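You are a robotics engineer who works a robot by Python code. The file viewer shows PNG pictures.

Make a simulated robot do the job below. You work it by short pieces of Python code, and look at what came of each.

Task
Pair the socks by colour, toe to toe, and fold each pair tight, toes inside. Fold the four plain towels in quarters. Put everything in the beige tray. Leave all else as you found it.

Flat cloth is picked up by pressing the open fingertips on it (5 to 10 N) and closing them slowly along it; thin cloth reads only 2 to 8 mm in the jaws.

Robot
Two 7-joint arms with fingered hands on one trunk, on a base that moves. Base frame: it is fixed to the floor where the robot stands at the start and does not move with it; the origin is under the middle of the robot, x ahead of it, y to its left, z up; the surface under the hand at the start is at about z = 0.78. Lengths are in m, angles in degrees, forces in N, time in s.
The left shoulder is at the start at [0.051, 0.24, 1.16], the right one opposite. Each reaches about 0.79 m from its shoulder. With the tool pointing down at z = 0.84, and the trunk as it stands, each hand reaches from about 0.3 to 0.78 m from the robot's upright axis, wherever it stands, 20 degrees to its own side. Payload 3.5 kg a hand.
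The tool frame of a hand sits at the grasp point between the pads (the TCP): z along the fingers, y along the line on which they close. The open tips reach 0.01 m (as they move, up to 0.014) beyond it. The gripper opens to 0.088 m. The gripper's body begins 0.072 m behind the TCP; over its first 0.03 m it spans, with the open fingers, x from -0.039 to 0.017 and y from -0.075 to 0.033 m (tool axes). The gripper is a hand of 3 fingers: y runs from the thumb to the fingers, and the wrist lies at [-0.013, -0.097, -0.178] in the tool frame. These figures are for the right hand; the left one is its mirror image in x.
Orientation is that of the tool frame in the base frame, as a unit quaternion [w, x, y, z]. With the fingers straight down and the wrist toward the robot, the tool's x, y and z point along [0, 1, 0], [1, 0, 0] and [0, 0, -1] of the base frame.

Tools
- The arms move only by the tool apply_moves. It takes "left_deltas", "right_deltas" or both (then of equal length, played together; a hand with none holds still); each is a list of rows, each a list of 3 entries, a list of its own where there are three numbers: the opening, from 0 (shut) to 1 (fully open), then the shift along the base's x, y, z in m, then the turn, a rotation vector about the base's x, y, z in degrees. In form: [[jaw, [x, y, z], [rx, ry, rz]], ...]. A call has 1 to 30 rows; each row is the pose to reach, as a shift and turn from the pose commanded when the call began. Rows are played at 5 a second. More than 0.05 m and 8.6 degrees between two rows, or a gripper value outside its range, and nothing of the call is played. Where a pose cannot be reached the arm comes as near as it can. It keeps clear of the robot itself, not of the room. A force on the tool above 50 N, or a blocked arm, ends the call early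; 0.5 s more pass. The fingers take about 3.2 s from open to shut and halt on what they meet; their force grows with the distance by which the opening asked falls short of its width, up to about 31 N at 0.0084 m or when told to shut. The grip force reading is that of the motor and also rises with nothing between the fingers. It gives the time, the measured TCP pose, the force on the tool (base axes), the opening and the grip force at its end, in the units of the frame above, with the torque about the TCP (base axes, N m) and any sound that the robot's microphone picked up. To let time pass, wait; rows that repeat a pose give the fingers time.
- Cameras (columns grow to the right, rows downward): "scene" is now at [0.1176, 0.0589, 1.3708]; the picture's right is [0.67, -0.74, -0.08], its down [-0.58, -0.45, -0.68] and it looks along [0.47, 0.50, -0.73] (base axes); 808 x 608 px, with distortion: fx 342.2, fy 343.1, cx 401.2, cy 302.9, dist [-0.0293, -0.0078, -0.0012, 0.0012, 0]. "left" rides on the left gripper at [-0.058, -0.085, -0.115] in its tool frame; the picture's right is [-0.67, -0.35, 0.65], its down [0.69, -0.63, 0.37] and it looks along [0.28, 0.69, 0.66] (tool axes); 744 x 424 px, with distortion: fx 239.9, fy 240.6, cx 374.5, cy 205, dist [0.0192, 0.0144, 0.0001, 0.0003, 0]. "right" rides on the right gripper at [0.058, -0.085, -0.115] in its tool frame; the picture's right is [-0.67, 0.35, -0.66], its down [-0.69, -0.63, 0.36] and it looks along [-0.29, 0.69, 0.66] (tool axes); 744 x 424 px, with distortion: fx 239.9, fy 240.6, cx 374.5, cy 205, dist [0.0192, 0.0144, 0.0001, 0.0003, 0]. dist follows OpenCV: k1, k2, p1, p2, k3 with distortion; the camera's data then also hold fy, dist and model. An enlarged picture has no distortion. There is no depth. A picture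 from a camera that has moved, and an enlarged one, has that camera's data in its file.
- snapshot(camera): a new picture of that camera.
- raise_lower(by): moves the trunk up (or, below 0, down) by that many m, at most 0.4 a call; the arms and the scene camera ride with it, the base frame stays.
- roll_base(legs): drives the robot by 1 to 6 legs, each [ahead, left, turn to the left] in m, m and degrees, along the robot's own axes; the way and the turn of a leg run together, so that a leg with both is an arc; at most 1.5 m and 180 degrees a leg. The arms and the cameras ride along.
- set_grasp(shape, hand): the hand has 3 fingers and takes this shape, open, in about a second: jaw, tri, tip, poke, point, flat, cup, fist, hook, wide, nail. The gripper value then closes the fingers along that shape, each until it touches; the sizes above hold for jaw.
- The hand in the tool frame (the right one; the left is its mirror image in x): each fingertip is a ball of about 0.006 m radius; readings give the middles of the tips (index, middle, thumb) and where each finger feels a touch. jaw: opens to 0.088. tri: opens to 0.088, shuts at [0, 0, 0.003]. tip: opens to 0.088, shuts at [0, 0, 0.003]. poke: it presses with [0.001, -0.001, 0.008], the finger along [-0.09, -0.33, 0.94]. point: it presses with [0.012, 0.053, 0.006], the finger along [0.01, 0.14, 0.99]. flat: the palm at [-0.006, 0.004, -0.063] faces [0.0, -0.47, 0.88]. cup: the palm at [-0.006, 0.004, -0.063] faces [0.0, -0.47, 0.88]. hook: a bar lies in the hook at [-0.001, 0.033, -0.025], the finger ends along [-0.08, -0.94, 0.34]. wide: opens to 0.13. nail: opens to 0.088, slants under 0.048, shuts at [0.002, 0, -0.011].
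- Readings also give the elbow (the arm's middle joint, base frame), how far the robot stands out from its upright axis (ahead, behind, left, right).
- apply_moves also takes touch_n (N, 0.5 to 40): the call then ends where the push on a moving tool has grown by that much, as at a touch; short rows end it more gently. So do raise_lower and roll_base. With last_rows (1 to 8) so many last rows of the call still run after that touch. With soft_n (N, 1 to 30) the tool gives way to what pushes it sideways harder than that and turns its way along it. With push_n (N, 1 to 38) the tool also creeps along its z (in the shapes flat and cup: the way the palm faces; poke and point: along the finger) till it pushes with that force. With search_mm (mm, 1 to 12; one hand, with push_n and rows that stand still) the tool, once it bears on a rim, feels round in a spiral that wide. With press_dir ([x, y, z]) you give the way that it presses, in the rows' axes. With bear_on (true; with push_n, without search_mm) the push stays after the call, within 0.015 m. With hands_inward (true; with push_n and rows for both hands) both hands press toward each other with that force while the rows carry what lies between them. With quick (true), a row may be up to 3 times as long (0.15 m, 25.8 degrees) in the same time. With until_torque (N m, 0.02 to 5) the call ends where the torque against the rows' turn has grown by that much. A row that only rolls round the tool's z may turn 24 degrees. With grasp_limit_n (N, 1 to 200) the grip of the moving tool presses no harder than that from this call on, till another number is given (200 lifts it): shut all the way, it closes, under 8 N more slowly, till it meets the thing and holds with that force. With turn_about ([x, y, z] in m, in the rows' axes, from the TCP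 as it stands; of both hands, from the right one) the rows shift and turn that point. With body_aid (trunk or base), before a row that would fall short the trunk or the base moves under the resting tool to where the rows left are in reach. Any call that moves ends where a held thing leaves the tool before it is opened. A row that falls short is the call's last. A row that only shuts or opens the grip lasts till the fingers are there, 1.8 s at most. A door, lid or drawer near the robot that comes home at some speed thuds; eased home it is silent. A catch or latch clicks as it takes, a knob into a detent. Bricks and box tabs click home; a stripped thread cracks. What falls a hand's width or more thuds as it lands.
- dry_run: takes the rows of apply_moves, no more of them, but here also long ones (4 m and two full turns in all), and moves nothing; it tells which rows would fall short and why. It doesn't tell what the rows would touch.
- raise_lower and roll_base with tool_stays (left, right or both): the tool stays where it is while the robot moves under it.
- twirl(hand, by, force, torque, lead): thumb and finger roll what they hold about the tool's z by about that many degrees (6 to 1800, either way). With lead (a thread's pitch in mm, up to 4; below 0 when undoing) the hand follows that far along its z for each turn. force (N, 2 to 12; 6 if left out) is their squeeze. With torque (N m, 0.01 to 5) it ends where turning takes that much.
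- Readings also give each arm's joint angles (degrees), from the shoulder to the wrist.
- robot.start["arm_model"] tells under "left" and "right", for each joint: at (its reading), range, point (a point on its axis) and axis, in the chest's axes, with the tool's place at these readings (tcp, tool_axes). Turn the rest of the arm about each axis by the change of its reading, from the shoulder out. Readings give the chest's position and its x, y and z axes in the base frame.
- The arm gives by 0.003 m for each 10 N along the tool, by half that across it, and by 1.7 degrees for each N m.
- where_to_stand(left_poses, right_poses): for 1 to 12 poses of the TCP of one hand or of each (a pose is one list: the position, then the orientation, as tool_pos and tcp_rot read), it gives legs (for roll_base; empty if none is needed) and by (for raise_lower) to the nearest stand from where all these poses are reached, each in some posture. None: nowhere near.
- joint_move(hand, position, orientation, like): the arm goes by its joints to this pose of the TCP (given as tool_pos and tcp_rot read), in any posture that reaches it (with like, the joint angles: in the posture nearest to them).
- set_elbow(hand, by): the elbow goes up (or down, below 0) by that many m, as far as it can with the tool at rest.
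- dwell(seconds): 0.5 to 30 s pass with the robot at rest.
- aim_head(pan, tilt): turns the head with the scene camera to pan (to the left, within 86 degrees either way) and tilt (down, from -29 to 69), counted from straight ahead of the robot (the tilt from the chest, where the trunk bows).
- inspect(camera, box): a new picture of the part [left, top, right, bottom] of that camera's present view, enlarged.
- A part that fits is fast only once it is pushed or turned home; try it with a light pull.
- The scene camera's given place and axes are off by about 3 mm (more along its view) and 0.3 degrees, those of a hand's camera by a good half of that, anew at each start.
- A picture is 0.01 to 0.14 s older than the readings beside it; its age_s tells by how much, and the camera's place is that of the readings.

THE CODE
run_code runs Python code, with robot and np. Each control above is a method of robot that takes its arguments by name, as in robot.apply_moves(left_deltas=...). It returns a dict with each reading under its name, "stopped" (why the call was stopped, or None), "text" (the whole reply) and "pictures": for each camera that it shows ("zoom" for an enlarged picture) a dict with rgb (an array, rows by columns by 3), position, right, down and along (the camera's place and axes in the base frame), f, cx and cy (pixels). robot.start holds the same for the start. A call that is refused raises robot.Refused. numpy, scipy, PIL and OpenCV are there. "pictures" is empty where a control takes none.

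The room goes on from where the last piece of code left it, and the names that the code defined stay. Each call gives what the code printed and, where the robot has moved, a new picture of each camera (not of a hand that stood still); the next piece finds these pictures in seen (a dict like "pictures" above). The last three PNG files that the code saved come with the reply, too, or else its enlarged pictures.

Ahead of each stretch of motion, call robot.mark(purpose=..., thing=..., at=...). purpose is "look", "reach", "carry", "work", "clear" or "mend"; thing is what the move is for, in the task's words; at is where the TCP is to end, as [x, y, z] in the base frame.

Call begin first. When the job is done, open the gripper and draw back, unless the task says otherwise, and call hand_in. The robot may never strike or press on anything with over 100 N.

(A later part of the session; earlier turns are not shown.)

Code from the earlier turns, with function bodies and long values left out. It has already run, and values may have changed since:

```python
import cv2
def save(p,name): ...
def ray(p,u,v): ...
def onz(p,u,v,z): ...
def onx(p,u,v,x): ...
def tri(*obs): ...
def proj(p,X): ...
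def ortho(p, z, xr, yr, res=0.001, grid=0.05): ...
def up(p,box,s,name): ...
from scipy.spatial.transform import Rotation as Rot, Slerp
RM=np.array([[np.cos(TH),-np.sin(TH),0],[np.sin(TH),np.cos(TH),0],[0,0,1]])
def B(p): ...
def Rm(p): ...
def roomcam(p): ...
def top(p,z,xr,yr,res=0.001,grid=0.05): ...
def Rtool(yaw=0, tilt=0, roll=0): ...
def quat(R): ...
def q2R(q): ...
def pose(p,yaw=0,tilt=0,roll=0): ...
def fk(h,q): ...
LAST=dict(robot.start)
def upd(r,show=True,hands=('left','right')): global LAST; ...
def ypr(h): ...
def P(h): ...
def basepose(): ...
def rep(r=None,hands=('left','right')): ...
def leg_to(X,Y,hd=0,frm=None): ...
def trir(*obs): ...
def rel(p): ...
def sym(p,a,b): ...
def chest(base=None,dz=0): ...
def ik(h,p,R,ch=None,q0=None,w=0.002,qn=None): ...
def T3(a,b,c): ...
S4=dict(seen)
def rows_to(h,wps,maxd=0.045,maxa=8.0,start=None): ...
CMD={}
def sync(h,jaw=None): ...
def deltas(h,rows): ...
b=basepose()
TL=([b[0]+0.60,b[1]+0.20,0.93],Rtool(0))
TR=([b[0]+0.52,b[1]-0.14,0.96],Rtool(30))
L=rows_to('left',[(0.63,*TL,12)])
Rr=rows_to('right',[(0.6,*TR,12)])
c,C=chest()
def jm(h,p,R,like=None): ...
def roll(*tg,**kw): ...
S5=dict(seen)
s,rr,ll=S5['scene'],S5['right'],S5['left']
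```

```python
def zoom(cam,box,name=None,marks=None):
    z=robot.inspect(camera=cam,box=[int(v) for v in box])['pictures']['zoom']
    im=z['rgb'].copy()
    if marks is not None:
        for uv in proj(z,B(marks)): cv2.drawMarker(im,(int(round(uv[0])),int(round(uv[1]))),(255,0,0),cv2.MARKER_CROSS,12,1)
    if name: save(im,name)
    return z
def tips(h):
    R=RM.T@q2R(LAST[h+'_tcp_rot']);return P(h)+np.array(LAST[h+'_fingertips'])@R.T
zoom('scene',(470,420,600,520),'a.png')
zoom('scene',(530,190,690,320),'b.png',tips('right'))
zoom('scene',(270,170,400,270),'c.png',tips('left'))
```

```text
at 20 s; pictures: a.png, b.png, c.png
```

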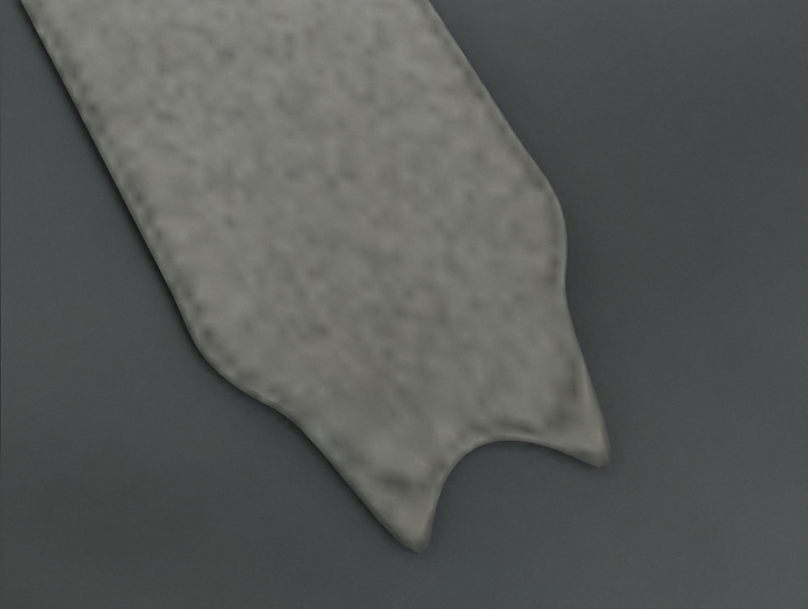

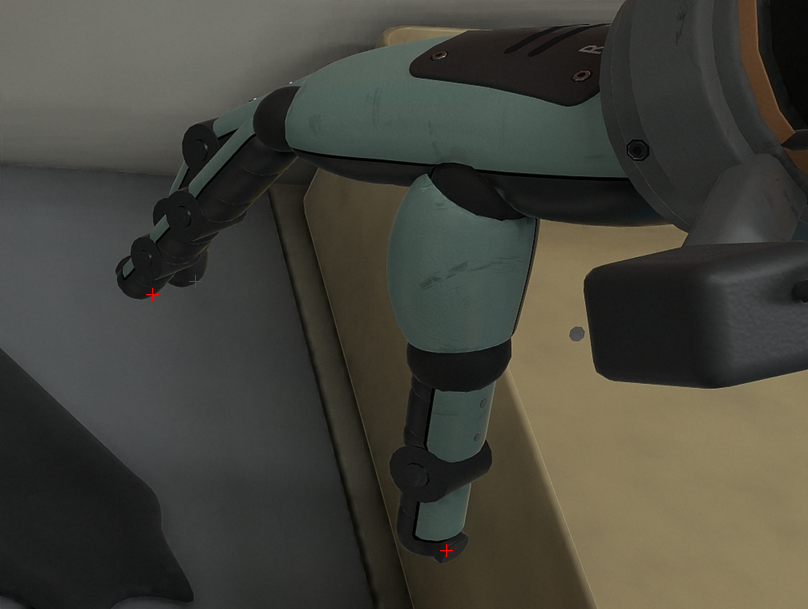

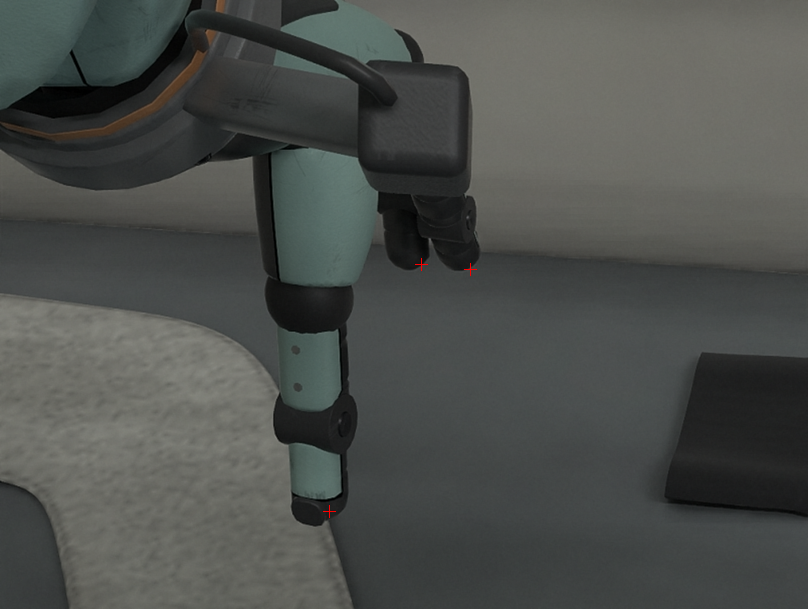

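```python
def fix(p):
    q=dict(p);Rc=np.array([p['right'],p['down'],p['along']]).T
    Rc=Rc@Rot.from_rotvec([-1.3/342,2.0/342,0]).as_matrix()
    q['right'],q['down'],q['along']=Rc.T;return q
print(proj(fix(s),B(tips('left')))-proj(s,B(tips('left'))))
def play(L=None,R=None,show=True,dry=False,**kw):
    if L is not None and R is not None:
        n=max(len(L),len(R));L=L+[L[-1]]*(n-len(L));R=R+[R[-1]]*(n-len(R))
    a={}
    if L is not None: a['left_deltas']=deltas('left',L)
    if R is not None: a['right_deltas']=deltas('right',R)
    if dry:
        t=robot.dry_run(**a)['text'];print([l for l in t.split('\n') if 'fingertips' not in l]);return t
    r=robot.apply_moves(**a,**kw);hs=tuple(h for h,x in(('left',L),('right',R)) if x is not None)
    upd(r,show,hs)
    if r.get('stopped') and not show: print('STOPPED',r['stopped'])
    for h,x in(('left',L),('right',R)):
        if x is None: continue
        j,p,Rr=x[-1]
        if r.get('stopped') or 'push_n' in kw or 'soft_n' in kw or np.linalg.norm(P(h)-p)>0.006:
            if not r.get('stopped') and 'push_n' not in kw: print('  !',h,'off by',(P(h)-p).round(4))
            sync(h,j)
        else: CMD[h]=(p,Rr,j)
    return r
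def smooth(h,wps,n,start=None,ease=True,jaw=None):
    """one flowing path through waypoints (pos,R), n rows, eased at both ends"""
    from scipy.interpolate import PchipInterpolator
    p0,R0,j0=CMD[h] if start is None else start
    Ps=[p0]+[np.array(w[0],float) for w in wps];Rs=[R0]
    for w in wps: Rs.append(Rs[-1] if w[1] is None else w[1])
    d=[max(np.linalg.norm(Ps[i+1]-Ps[i]),np.degrees(Rot.from_matrix(Rs[i+1]@Rs[i].T).magnitude())*0.05/8.6,1e-4) for i in range(len(wps))]
    u=np.r_[0,np.cumsum(d)];u/=u[-1]
    f=PchipInterpolator(u,np.array(Ps));sl=Slerp(u,Rot.from_matrix(np.array(Rs)))
    v=np.ones(n)
    if ease and n>=5: v[0]=0.55;v[-1]=0.4;v[-2]=0.75
    t=np.clip(np.cumsum(v)/v.sum(),0,1)
    j1=j0 if jaw is None else jaw
    return [(j0+(j1-j0)*min(1,(i+1)/max(1,n-1)),f(x),sl(x).as_matrix()) for i,x in enumerate(t)]
def hold(h,jaws):
    p,R,j=CMD[h];return [(x,p,R) for x in jaws]
GL=np.array([0.597,0.684,0.803]);GR=np.array([0.452,0.397,0.803])
L=smooth('left',[(GL+[-0.01,0.003,0.04],Rtool(0)),(GL,None)],8,jaw=0.63)
Rr=smooth('right',[(GR+[-0.008,0,0.04],Rtool(38)),(GR,None)],8,jaw=0.63)
t=play(L,Rr,dry=True)
if 'short' not in t: r=play(L,Rr)
```

```text
[[-2.09815196 -1.46713865]
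 [-2.12121479 -1.48080322]
 [-2.13820249 -1.39183734]]
['every row is in reach']
  left p [0.5975 0.6852 0.8023] ytr [ 0.3 -0.2  0. ] F [-0.2  0.9  2.8] open 0.0554 grip 0.0 q [80.1, 25.6, -35.2, 48.5, 55.8, -77.1, 51.9] elb [0.23 0.81 0.96]
  right p [0.452  0.3987 0.8024] ytr [37.7 -0.   0. ] F [-0.6  0.3  0.4] open 0.0554 grip 0.1 q [58.2, 42.3, -30.0, 95.0, 79.0, -85.9, 32.0] elb [0.17 0.15 0.9 ]
  t 21.9 base [-0.16   0.534  0.2  ] chest [-0.108  0.535  1.056] pitch 15.1 out [0.82, 0.26, 0.35, 0.46]
   left joints allow a turn about the tool's z of : [40.0, -40.0]
   right joints allow a turn about the tool's z of : [90.0, -100.0]
at 22 s; pictures: scene, right, left
```

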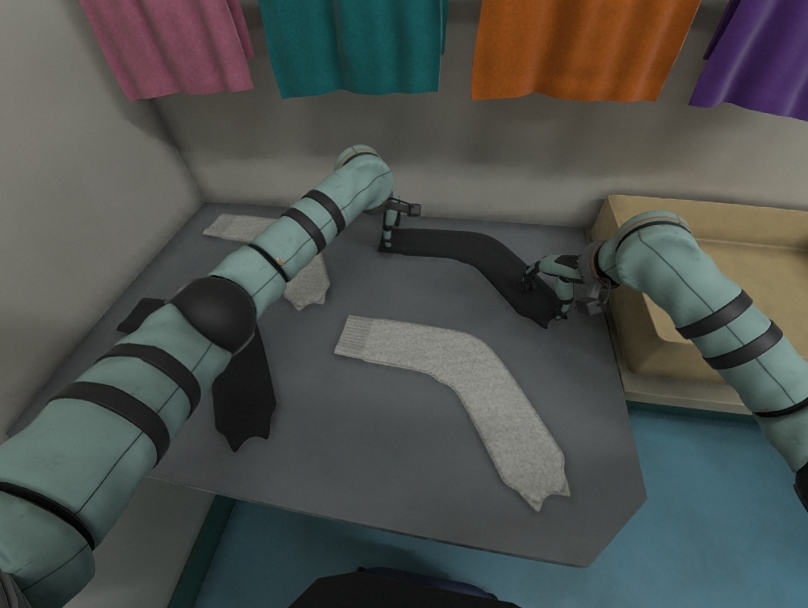

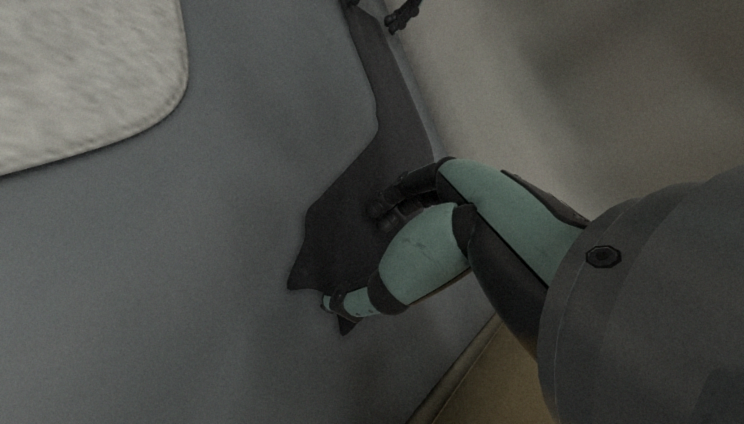

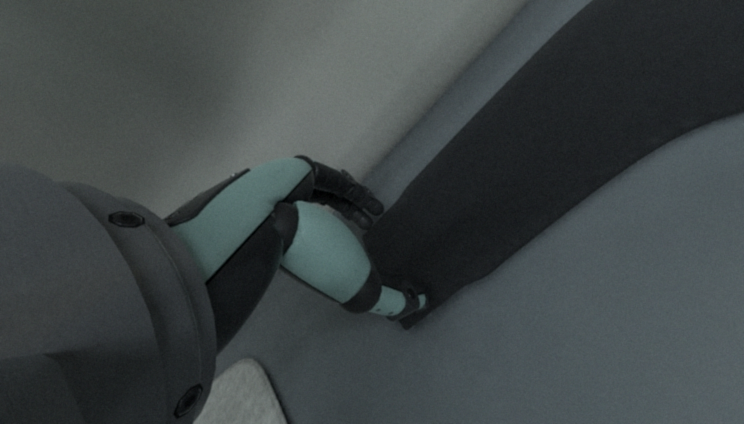

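```python
print(LAST['left_fingertips'],LAST['right_fingertips'])
r=play(hold('left',[0.63]*5),hold('right',[0.63]*5),push_n=6)
print(r['text'])
```

```text
[[-0.0047, 0.0357, 0.0026], [0.0088, 0.0345, 0.0026], [0.0, -0.0341, 0.0024]] [[0.0054, 0.0357, 0.0025], [-0.0083, 0.0328, 0.0025], [-0.0002, -0.0329, 0.0031]]
  left p [0.5982 0.6848 0.798 ] ytr [ 0.3 -0.2  0. ] F [-0.4  1.2  2. ] open 0.0554 grip 0.1 q [80.1, 25.2, -35.4, 47.6, 55.4, -76.2, 51.5] elb [0.23 0.81 0.96]
  right p [0.4524 0.3981 0.7918] ytr [37.7 -0.   0. ] F [ 0.7  0.2 -0.2] open 0.0565 grip 0.1 q [57.3, 41.8, -30.2, 94.4, 77.7, -84.4, 30.9] elb [0.16 0.15 0.9 ]
  t 23.3 base [-0.16   0.534  0.2  ] chest [-0.108  0.535  1.056] pitch 15.1 out [0.82, 0.26, 0.34, 0.46]
   left_mean force : [-0.43, 0.89, 2.16]
   right_mean force : [-0.49, 0.4, -0.26]
   left joints allow a turn about the tool's z of : [40.0, -40.0]
   right joints allow a turn about the tool's z of : [140.0, -100.0]
t: 23.3
left_tool_pos: [0.5024, 0.7579, 0.798]
left_tcp_rot: [-0.001, 0.657, 0.754, -0.001]
left_ft_force: [-0.5, 1.1, 2.0]
left_mean force: [-0.43, 0.89, 2.16]
left_torque: [-0.05, 0.08, -0.05]
left_opening: 0.0554
left_finger_force: 0.1
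left_shape: jaw
left_fingertips: [[-0.0052, 0.0338, 0.0025], [0.0088, 0.0345, 0.0026], [0.0004, -0.0342, 0.0015]]
left_joint angles: [80.1, 25.2, -35.4, 47.6, 55.4, -76.2, 51.5]
left_elbow: [0.123, 0.83, 0.962]
right_tool_pos: [0.3958, 0.4544, 0.7918]
right_tcp_rot: [0.0, 0.38, 0.925, 0.0]
right_ft_force: [0.7, 0.3, -0.2]
right_mean force: [-0.49, 0.4, -0.26]
right_torque: [0.04, -0.03, 0.27]
right_opening: 0.0565
right_finger_force: 0.1
right_shape: jaw
right_fingertips: [[0.0041, 0.0343, 0.0037], [-0.0083, 0.0328, 0.0025], [0.0, -0.0346, 0.0026]]
right_joint angles: [57.3, 41.8, -30.2, 94.4, 77.7, -84.4, 30.9]
right_elbow: [0.142, 0.174, 0.899]
left joints allow a turn about the tool's z of: [40.0, -40.0]
right joints allow a turn about the tool's z of: [140.0, -100.0]
trunk travel left (down, up): [-0.14, 0.314]
robot x, y, heading: [-0.2291, 0.5083, 7.8]
stands out: [0.82, 0.26, 0.34, 0.46]
chest position: [-0.1778, 0.5162, 1.0562]
chest axes: [[0.956, 0.1337, -0.2613], [-0.1384, 0.9904, 0.0003], [0.2588, 0.0359, 0.9653]]
head pan, tilt: [10.0, 35.0]
at 23 s; pictures: scene, right, left
```

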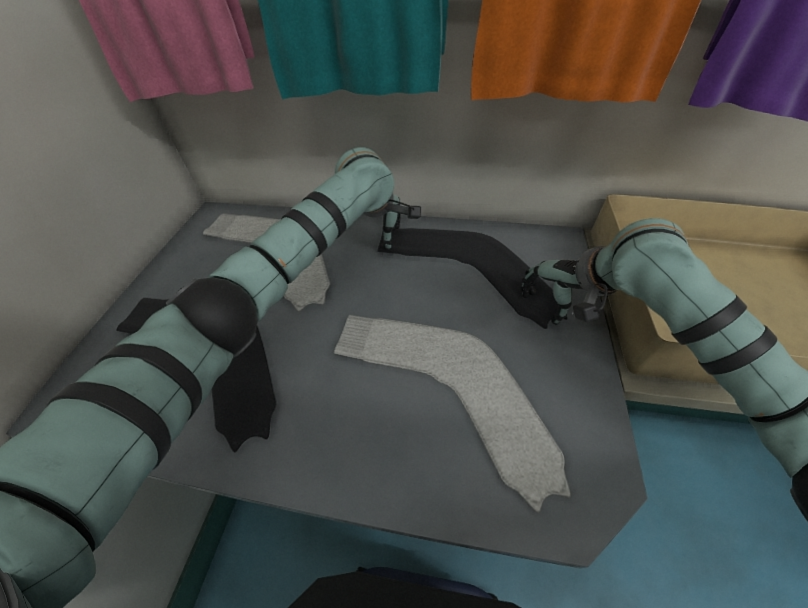

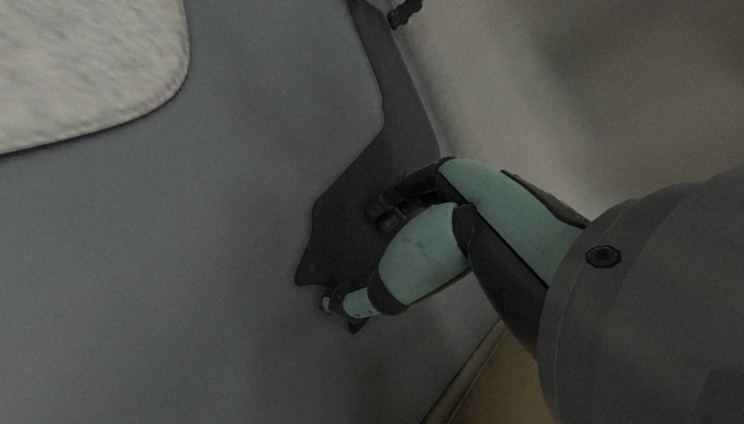

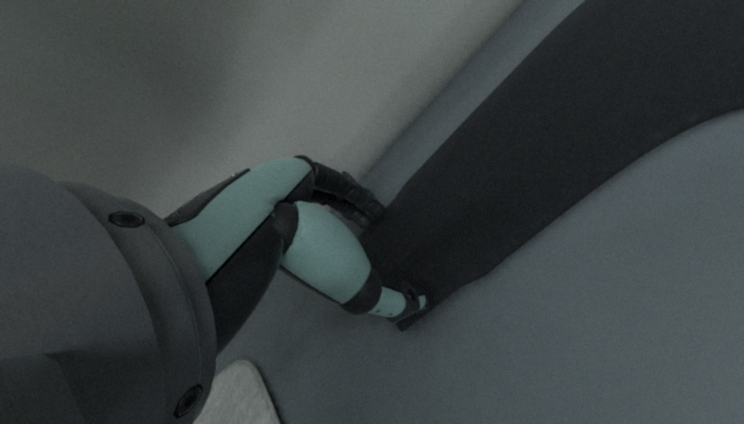

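```python
pl,Rl,_=CMD['left'];pr,Rr_,_=CMD['right']
L=[(0.63,pl+[0,0,-0.005],Rl)]*7;Rr=[(0.63,pr,Rr_)]*7
r=play(L,Rr,push_n=7)
print([ (k,v) for k,v in r.items() if 'touch' in k or 'tips' in k])
```

```text
left p [0.5979 0.6844 0.791 ] ytr [ 0.3 -0.   0. ] F [-0.2 -0.5  6.1] open 0.0551 grip 0.1 q [79.7, 24.8, -35.7, 46.6, 54.5, -74.5, 50.8] elb [0.23 0.8  0.96]
  right p [0.452  0.398  0.7907] ytr [37.6  0.4 -0.1] F [ 0.3 -0.6  6.8] open 0.0563 grip 0.1 q [56.9, 41.7, -30.2, 94.3, 77.1, -83.7, 30.5] elb [0.16 0.15 0.9 ]
  t 25.2 base [-0.16   0.534  0.2  ] chest [-0.109  0.535  1.056] pitch 15.1 out [0.82, 0.26, 0.34, 0.46]
   left_mean force : [-0.35, 0.11, 4.2]
   right_mean force : [-0.13, -0.34, 7.04]
   left joints allow a turn about the tool's z of : [40.0, -40.0]
   right joints allow a turn about the tool's z of : [140.0, -100.0]
[('left_fingertips', [[-0.0049, 0.0338, 0.0045], [0.0098, 0.0344, 0.0032], [0.0004, -0.0342, 0.0015]]), ('right_fingertips', [[0.0051, 0.0345, 0.0033], [-0.0084, 0.034, 0.003], [0.0, -0.0346, 0.0026]])]
at 25 s; pictures: scene, left
```

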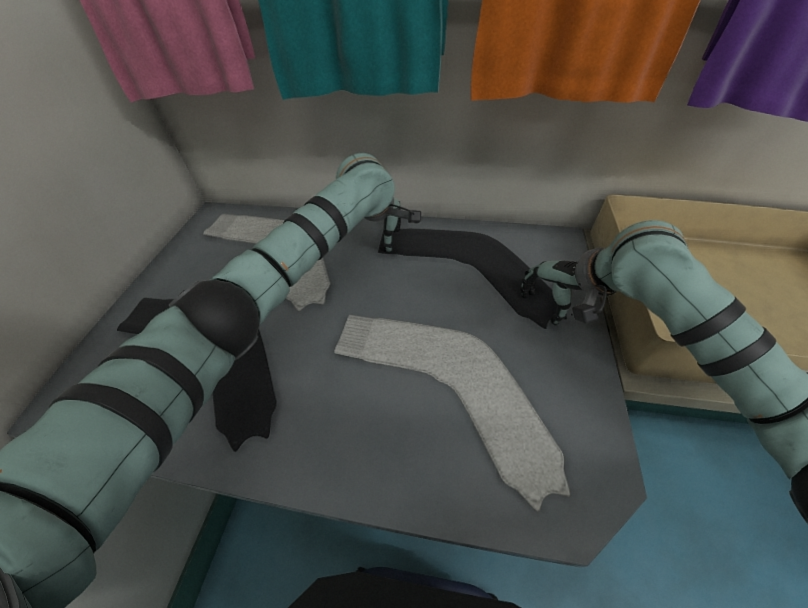

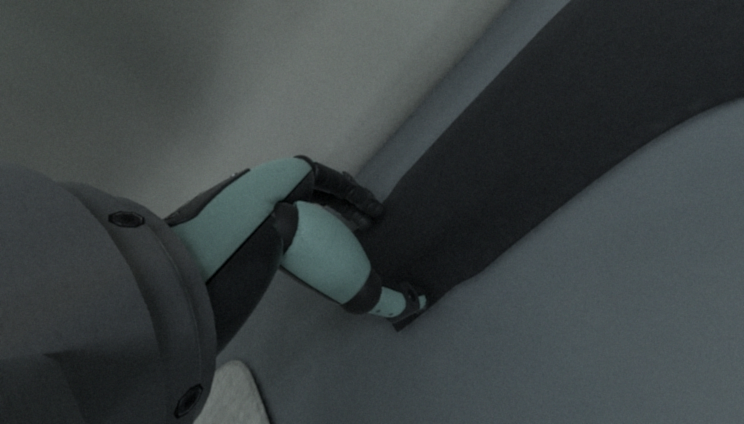

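```python
js=list(np.linspace(0.63,0,13)[1:])+[0,0]
r=play(hold('left',js),hold('right',js),push_n=7)
print([ (k,v) for k,v in r.items() if 'touch' in k or 'tips' in k])
zoom('left',(280,140,520,340),'a.png');zoom('right',(240,140,480,340),'b.png')
```

```text
left p [0.5977 0.6851 0.79  ] ytr [-0.2  0.2 -0. ] F [ 0.9 -0.3  8.1] open 0.0055 grip 31.3 q [79.7, 24.7, -35.5, 46.3, 54.6, -73.8, 49.8] elb [0.23 0.8  0.96]
  right p [0.4517 0.3986 0.7897] ytr [37.7  0.3 -0. ] F [-1.8  0.7  7.8] open 0.007 grip 31.0 q [57.0, 41.5, -30.3, 93.9, 77.3, -83.7, 30.2] elb [0.16 0.15 0.9 ]
  t 32.6 base [-0.16   0.534  0.2  ] chest [-0.11   0.535  1.056] pitch 15.0 out [0.8, 0.26, 0.34, 0.46]
   left_mean force : [0.66, -0.45, 6.78]
   right_mean force : [-0.75, 0.25, 6.74]
   left joints allow a turn about the tool's z of : [40.0, -40.0]
   right joints allow a turn about the tool's z of : [140.0, -100.0]
[('left_fingertips', [[-0.0046, 0.0099, 0.0036], [0.011, 0.0075, 0.0018], [-0.001, -0.0039, 0.0004]]), ('right_fingertips', [[0.0042, 0.0082, 0.0016], [-0.0093, 0.0093, 0.0019], [-0.0005, -0.0044, 0.001]])]
at 33 s; pictures: scene, right, left, a.png, b.png
```

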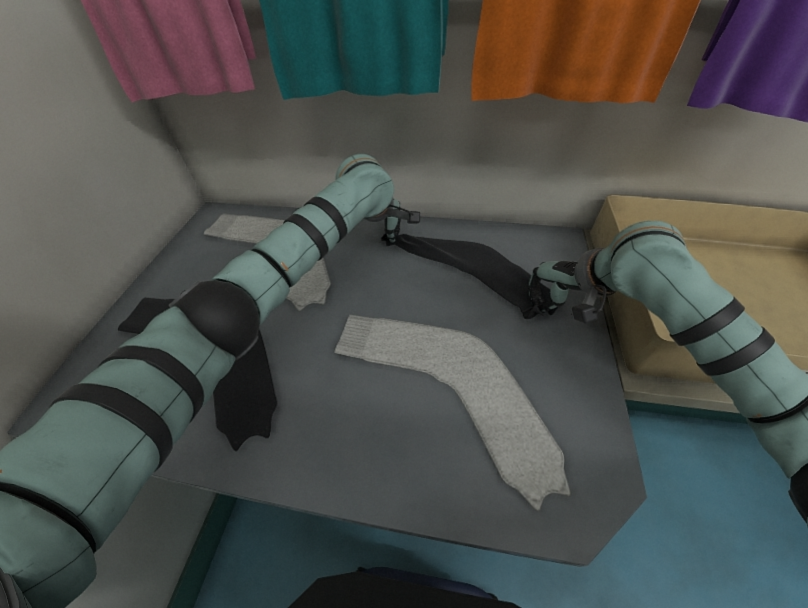

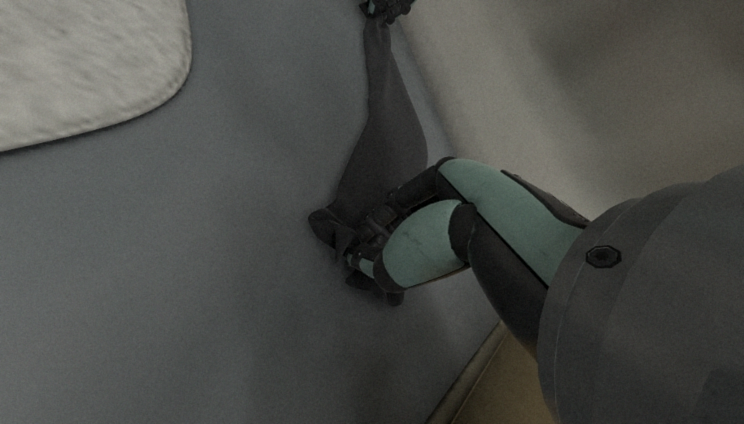

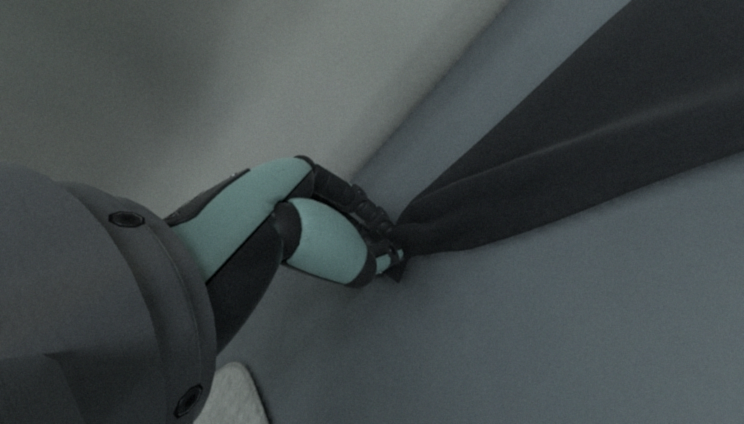

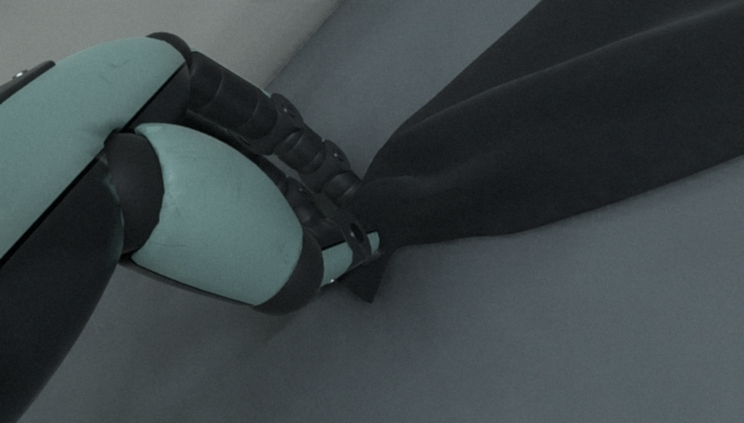

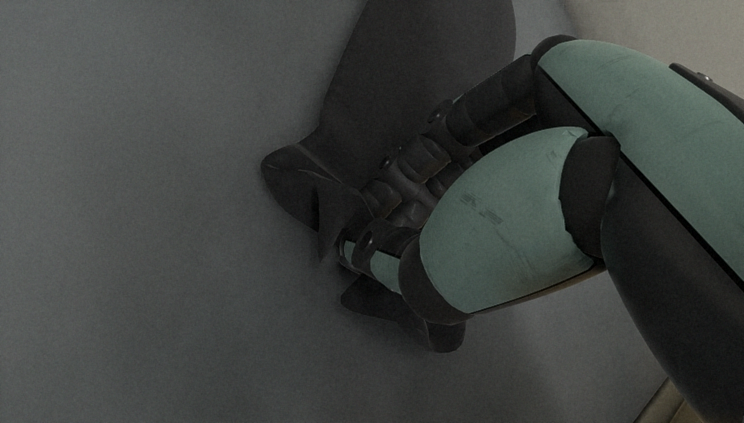

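```python
TLb=np.array([0.336,1.106,0.80]);TRb=np.array([0.2075,0.832,0.80])
ch=TLb-TRb;nrm=np.array([ch[1],-ch[0],0]);nrm/=np.linalg.norm(nrm)
heel=np.array([0.377,0.905,0.8]);print('heel off chord',(heel-TRb)@nrm,nrm)
pl,pr=CMD['left'][0],CMD['right'][0]
def path1():
    L=smooth('left',[(pl+[-0.015,0.01,0.07],None),(pl+[-0.06,0.10,0.15],None),(TLb+nrm*0.125+[0,0,0.14],None)],16)
    Rr=smooth('right',[(pr+[-0.005,0.025,0.07],None),(pr+[-0.045,0.115,0.15],None),(TRb+nrm*0.125+[0,0,0.14],None)],16)
    return L,Rr
L,Rr=path1()
L2=L+[(0,TLb,L[-1][2])];R2=Rr+[(0,TRb,Rr[-1][2])]
t=play(L2,R2,dry=True)
for bb in ((-0.16,0.534,0),(-0.2,0.6,0),(-0.2,0.6,10)):
    print(bb,ik('left',TLb,Rtool(0),chest(bb),LAST['left_joint angles'],0.01),ik('right',TRb,Rtool(38),chest(bb),LAST['right_joint angles'],0.01))
```

```text
heel off chord 0.12246580180578735 [ 0.90537955 -0.42460318  0.        ]
["right hand would fall short: row 17 (row 17: the arm would meet the robot's body; short by 0.035 m and 0.0 degrees; no clear posture reaches the last pose from here; it does with the base 0.071 m ahead and 0.071 to the left; it does with the tool turned by [30.0, 0.0, 0.0] degrees about the base axes; with body_aid the robot looks for a place from which the rows are in reach)"]
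(-0.16, 0.534, 0) (array([ 17.8,  54.8,  29.1,  86.4,  86. , -92.2,  12.2]), np.float64(0.0), np.float64(0.0), array([-0.01,  1.02,  0.88])) (array([  78.7,  -19.9,  -59.6,   72.4,   50.2, -102.8,   86. ]), np.float64(0.0), np.float64(0.0), array([0.14, 0.48, 0.91]))
(-0.2, 0.6, 0) (array([ 21.9,  58.1,  15. ,  91.8,  82. , -86.3,  24.5]), np.float64(0.0), np.float64(0.0), array([-0.04,  1.09,  0.9 ])) (array([  73.1,   -7.9,  -57.3,   86.5,   53.7, -107. ,   83.3]), np.float64(0.0), np.float64(0.0), array([0.13, 0.49, 0.89]))
(-0.2, 0.6, 10) (array([ 42. ,  60.9, -12. ,  85.1,  82.4, -77.2,  25.8]), np.float64(0.0), np.float64(0.0), array([-0.04,  1.11,  0.93])) (array([  70.3,    3.3,  -56.3,   97.8,   58.2, -115.2,   93.9]), np.float64(0.0), np.float64(0.0), array([0.17, 0.49, 0.88]))
at 33 s; pictures: scene
```

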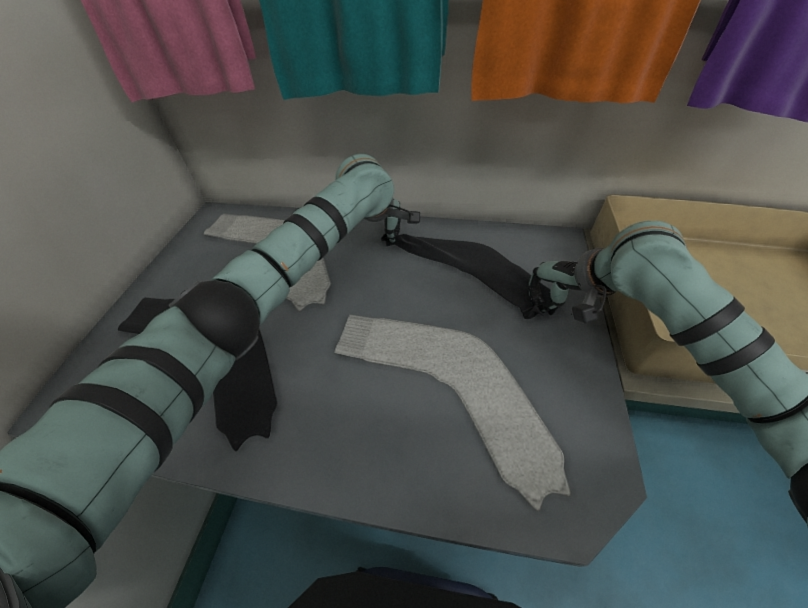

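```python
robot.mark(purpose='carry',thing='black sock',at=list(B(TLb)))
dB=np.array([-0.045,0.08,0])
L=smooth('left',[(pl+[-0.015,0.01,0.07],None),(pl+[-0.05,0.08,0.145],None),(TLb+nrm*0.115+[0,0,0.15]-dB,None)],14)
Rr=smooth('right',[(pr+[-0.003,0.025,0.07],None),(pr+[-0.032,0.095,0.145],None),(TRb+nrm*0.115+[0,0,0.15]-dB,None)],14)
r=play(L,Rr)
if not r['stopped']:
    b=basepose();r=roll((b[0]+dB[0],b[1]+dB[1],0))
    upd(robot.aim_head(pan=25,tilt=38),False)
```

```text
left p [0.4848 0.9771 0.9468] ytr [-0.2 -0.2  0. ] F [-0.1  0.6  0. ] open 0.0017 grip 31.5 q [61.0, 63.1, -6.6, 77.1, 89.2, -102.4, 39.3] elb [0.13 1.   0.99]
  right p [0.3576 0.7041 0.9467] ytr [37.7 -0.1 -0.1] F [-1.3 -0.3 -1.5] open 0.0052 grip 31.7 q [96.7, 11.5, -49.3, 84.6, 82.5, -106.1, 78.2] elb [0.24 0.37 1.02]
  t 36.9 base [-0.16   0.534  0.2  ] chest [-0.108  0.538  1.056] pitch 15.2 out [0.69, 0.26, 0.54, 0.3]
   left joints allow a turn about the tool's z of : [60.0, -100.0]
   right joints allow a turn about the tool's z of : [60.0, -90.0]
  left p [0.4395 1.0529 0.9468] ytr [-0.4 -0.2  0. ] F [ 0.5  0.2 -0.4] open 0.0017 grip 30.4 q [61.1, 63.1, -6.7, 77.1, 89.2, -102.4, 39.3] elb [0.09 1.08 0.99]
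  right p [0.3117 0.7801 0.9465] ytr [37.5 -0.1 -0. ] F [-1.1  0.7 -1.2] open 0.0052 grip 31.2 q [96.6, 11.5, -49.3, 84.6, 82.5, -106.1, 78.1] elb [0.2  0.45 1.02]
  t 38.8 base [-0.205  0.617  0.3  ] chest [-0.155  0.615  1.056] pitch 15.2 out [0.69, 0.25, 0.54, 0.3]
at 40 s; pictures: scene, right, left
```

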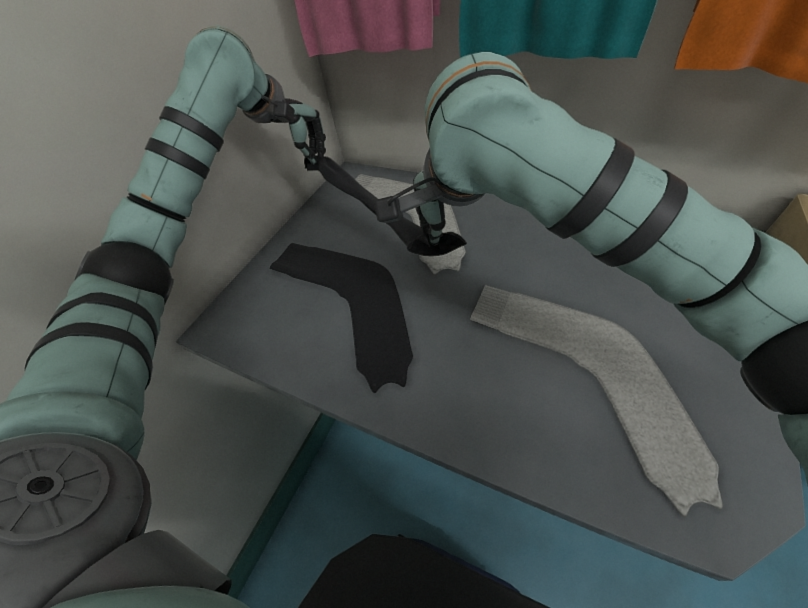

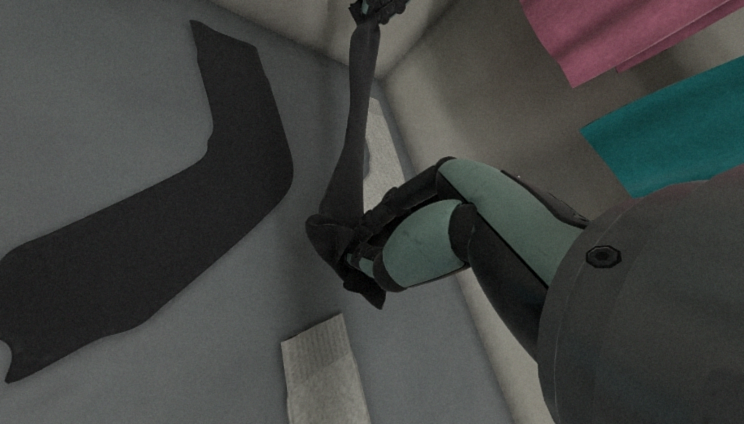

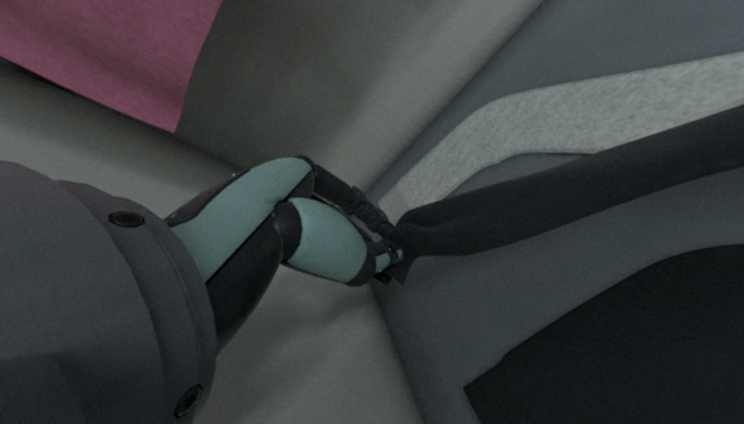

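```python
S6=dict(seen)
def gam(im,g=0.55): return (255*(im/255.)**g).astype(np.uint8)
def zoom(cam,box,name=None,marks=None,g=None):
    z=robot.inspect(camera=cam,box=[int(v) for v in box])['pictures']['zoom']
    if cam=='scene': z=fix(z)
    im=z['rgb'].copy()
    if g: im=gam(im,g)
    if marks is not None:
        for uv in proj(z,B(marks)): cv2.drawMarker(im,(int(round(uv[0])),int(round(uv[1]))),(255,0,0),cv2.MARKER_CROSS,12,1)
    if name: save(im,name)
    return z
z1=zoom('scene',(270,120,490,290),'a.png',g=0.55)
z2=zoom('right',(170,0,620,320),'b.png',g=0.55)
z3=zoom('left',(350,60,744,330),'c.png',g=0.55)
```

```text
at 40 s; pictures: a.png, b.png, c.png
```

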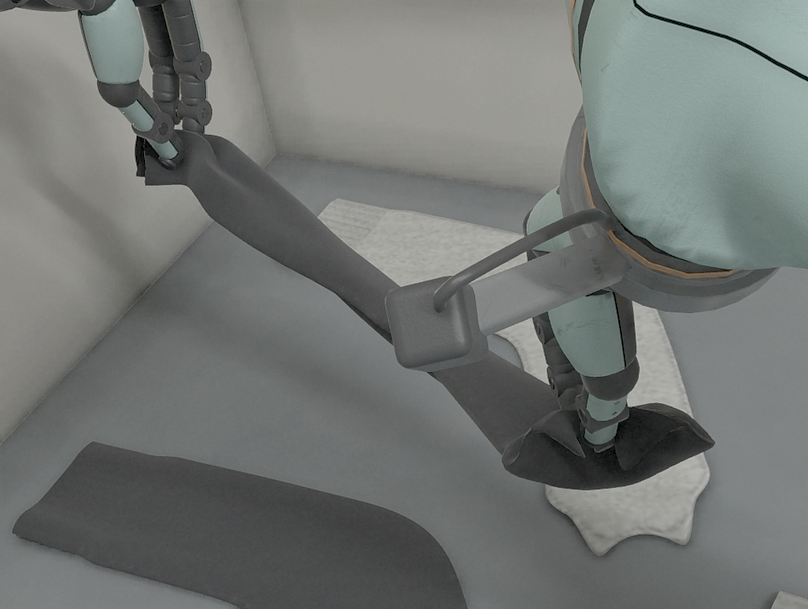

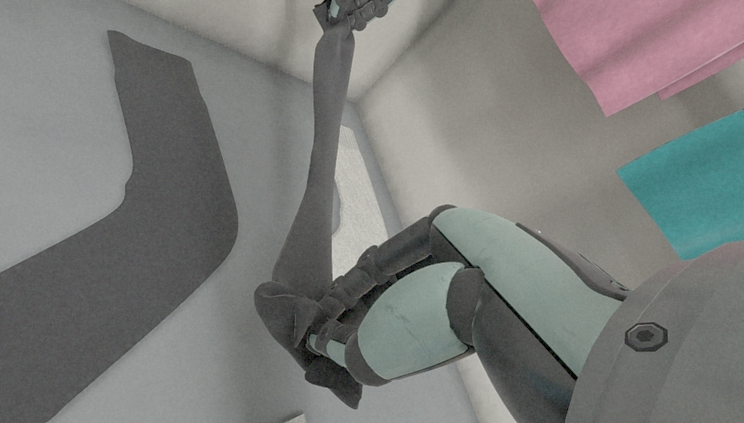

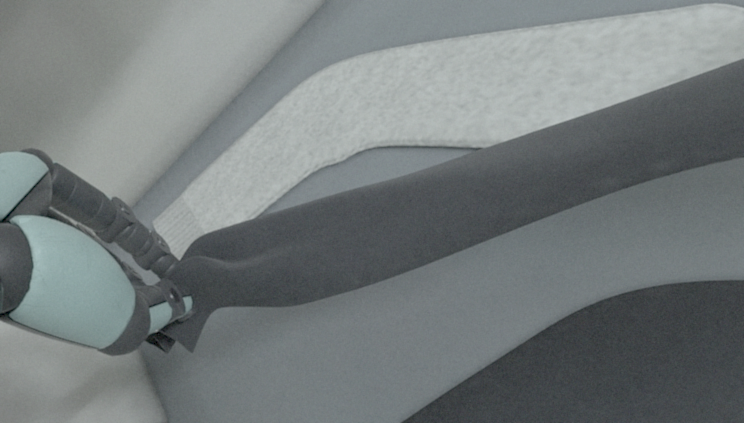

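```python
u=ch/np.linalg.norm(ch)
def lay(off,z,sl): return TLb*[1,1,0]+nrm*off+[0,0,z]-u*sl/2, TRb*[1,1,0]+nrm*off+[0,0,z]+u*sl/2
w=[lay(0.115,0.895,0.012),lay(0.09,0.855,0.012),lay(0.05,0.83,0.01)]
L=smooth('left',[(a,None) for a,b in w],10);Rr=smooth('right',[(b,None) for a,b in w],10)
t=play(L+[(0,TLb,L[-1][2])],Rr+[(0,TRb,Rr[-1][2])],dry=True)
r=play(L,Rr)
z1=zoom('scene',(240,170,490,410),'a.png',g=0.55)
```

```text
['every row is in reach']
  left p [0.3791 1.08   0.8301] ytr [-0.4 -0.  -0.2] F [ 1.3 -1.8  1.8] open 0.0017 grip 31.1 q [34.2, 63.7, 1.5, 89.7, 83.1, -85.8, 33.4] elb [0.   1.11 0.93]
  right p [0.2542 0.8151 0.8295] ytr [37.5  0.  -0.1] F [ 0.1  0.8 -1.5] open 0.0052 grip 31.2 q [85.1, 4.3, -60.3, 88.3, 66.0, -99.9, 84.6] elb [0.17 0.46 0.95]
  t 42.9 base [-0.205  0.617  0.3  ] chest [-0.155  0.615  1.056] pitch 15.1 out [0.63, 0.25, 0.56, 0.31]
   left joints allow a turn about the tool's z of : [90.0, -90.0]
   right joints allow a turn about the tool's z of : [50.0, -100.0]
at 43 s; pictures: scene, right, left, a.png
```

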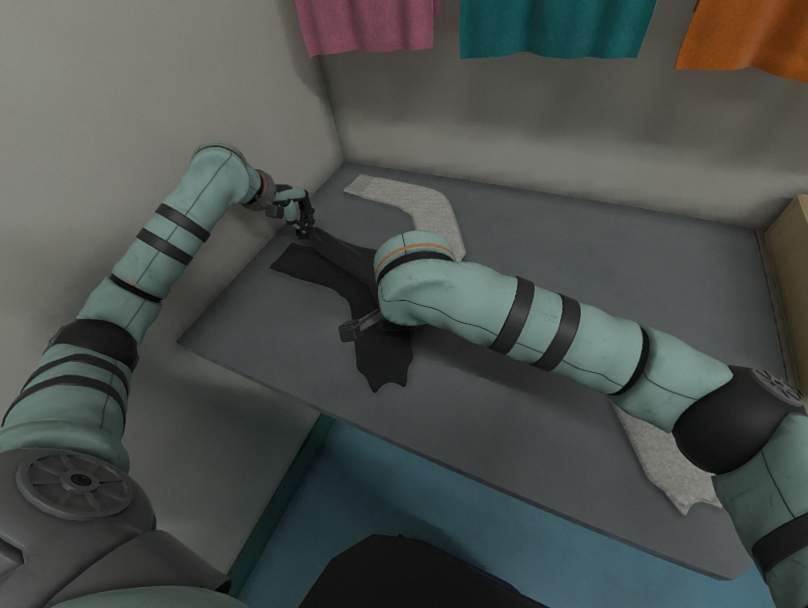

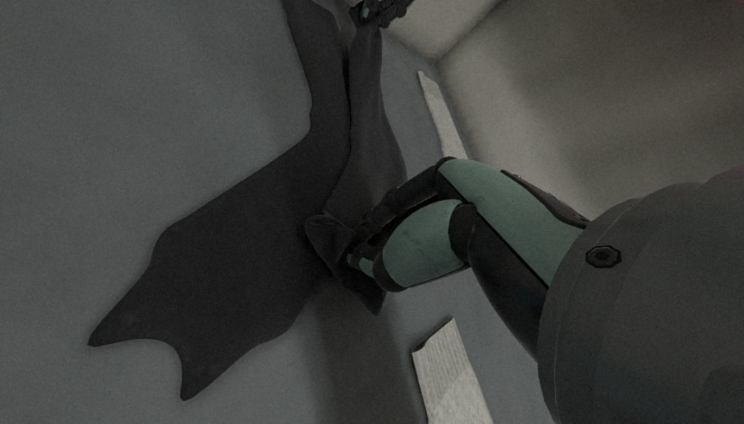

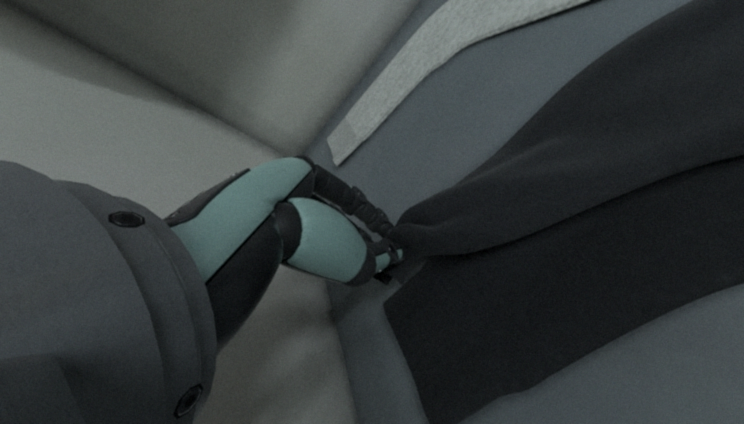

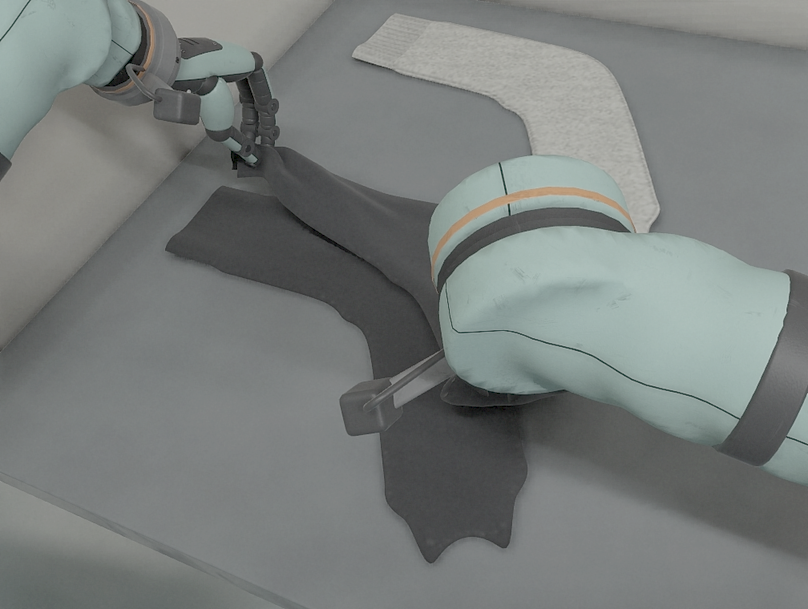

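```python
r=upd(robot.set_elbow(hand='left',by=-0.04),hands=('left',));sync('left')
w=[lay(0.02,0.812,0.008),lay(-0.004,0.803,0.004)]
L=smooth('left',[(a,None) for a,b in w],6);Rr=smooth('right',[(b,None) for a,b in w],6)
r=play(L,Rr)
z1=zoom('scene',(240,170,490,410),'a.png',g=0.55)
save(gam(robot.snapshot(camera='right')['pictures']['right']['rgb']),'b.png');save(gam(robot.snapshot(camera='left')['pictures']['left']['rgb']),'c.png')
```

```text
left p [0.3783 1.0803 0.83  ] ytr [-0.4 -0.  -0.2] F [ 1.1 -1.1  1.2] open 0.0017 grip 31.4 q [35.8, 52.1, 12.9, 89.9, 78.4, -98.6, 31.0] elb [0.02 1.08 0.89]
  t 43.8 base [-0.205  0.617  0.3  ] chest [-0.155  0.615  1.056] pitch 15.1 out [0.63, 0.25, 0.54, 0.31]
  left p [0.3319 1.1059 0.8032] ytr [-0.4 -0.  -0.2] F [-0.2 -2.3  1.5] open 0.0017 grip 31.1 q [24.6, 51.5, 19.7, 95.1, 79.7, -95.8, 26.6] elb [-0.03  1.09  0.87]
  right p [0.2041 0.8354 0.803 ] ytr [37.5  0.  -0.1] F [-0.3 -0.1 -0.2] open 0.0052 grip 31.3 q [82.3, -0.6, -65.1, 90.4, 62.2, -102.9, 92.3] elb [0.16 0.48 0.93]
  t 45.5 base [-0.205  0.617  0.3  ] chest [-0.156  0.616  1.056] pitch 15.1 out [0.58, 0.25, 0.56, 0.31]
   left joints allow a turn about the tool's z of : [110.0, -130.0]
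   right joints allow a turn about the tool's z of : [30.0, -110.0]
at 45 s; pictures: scene, right, left, a.png, b.png, c.png
```

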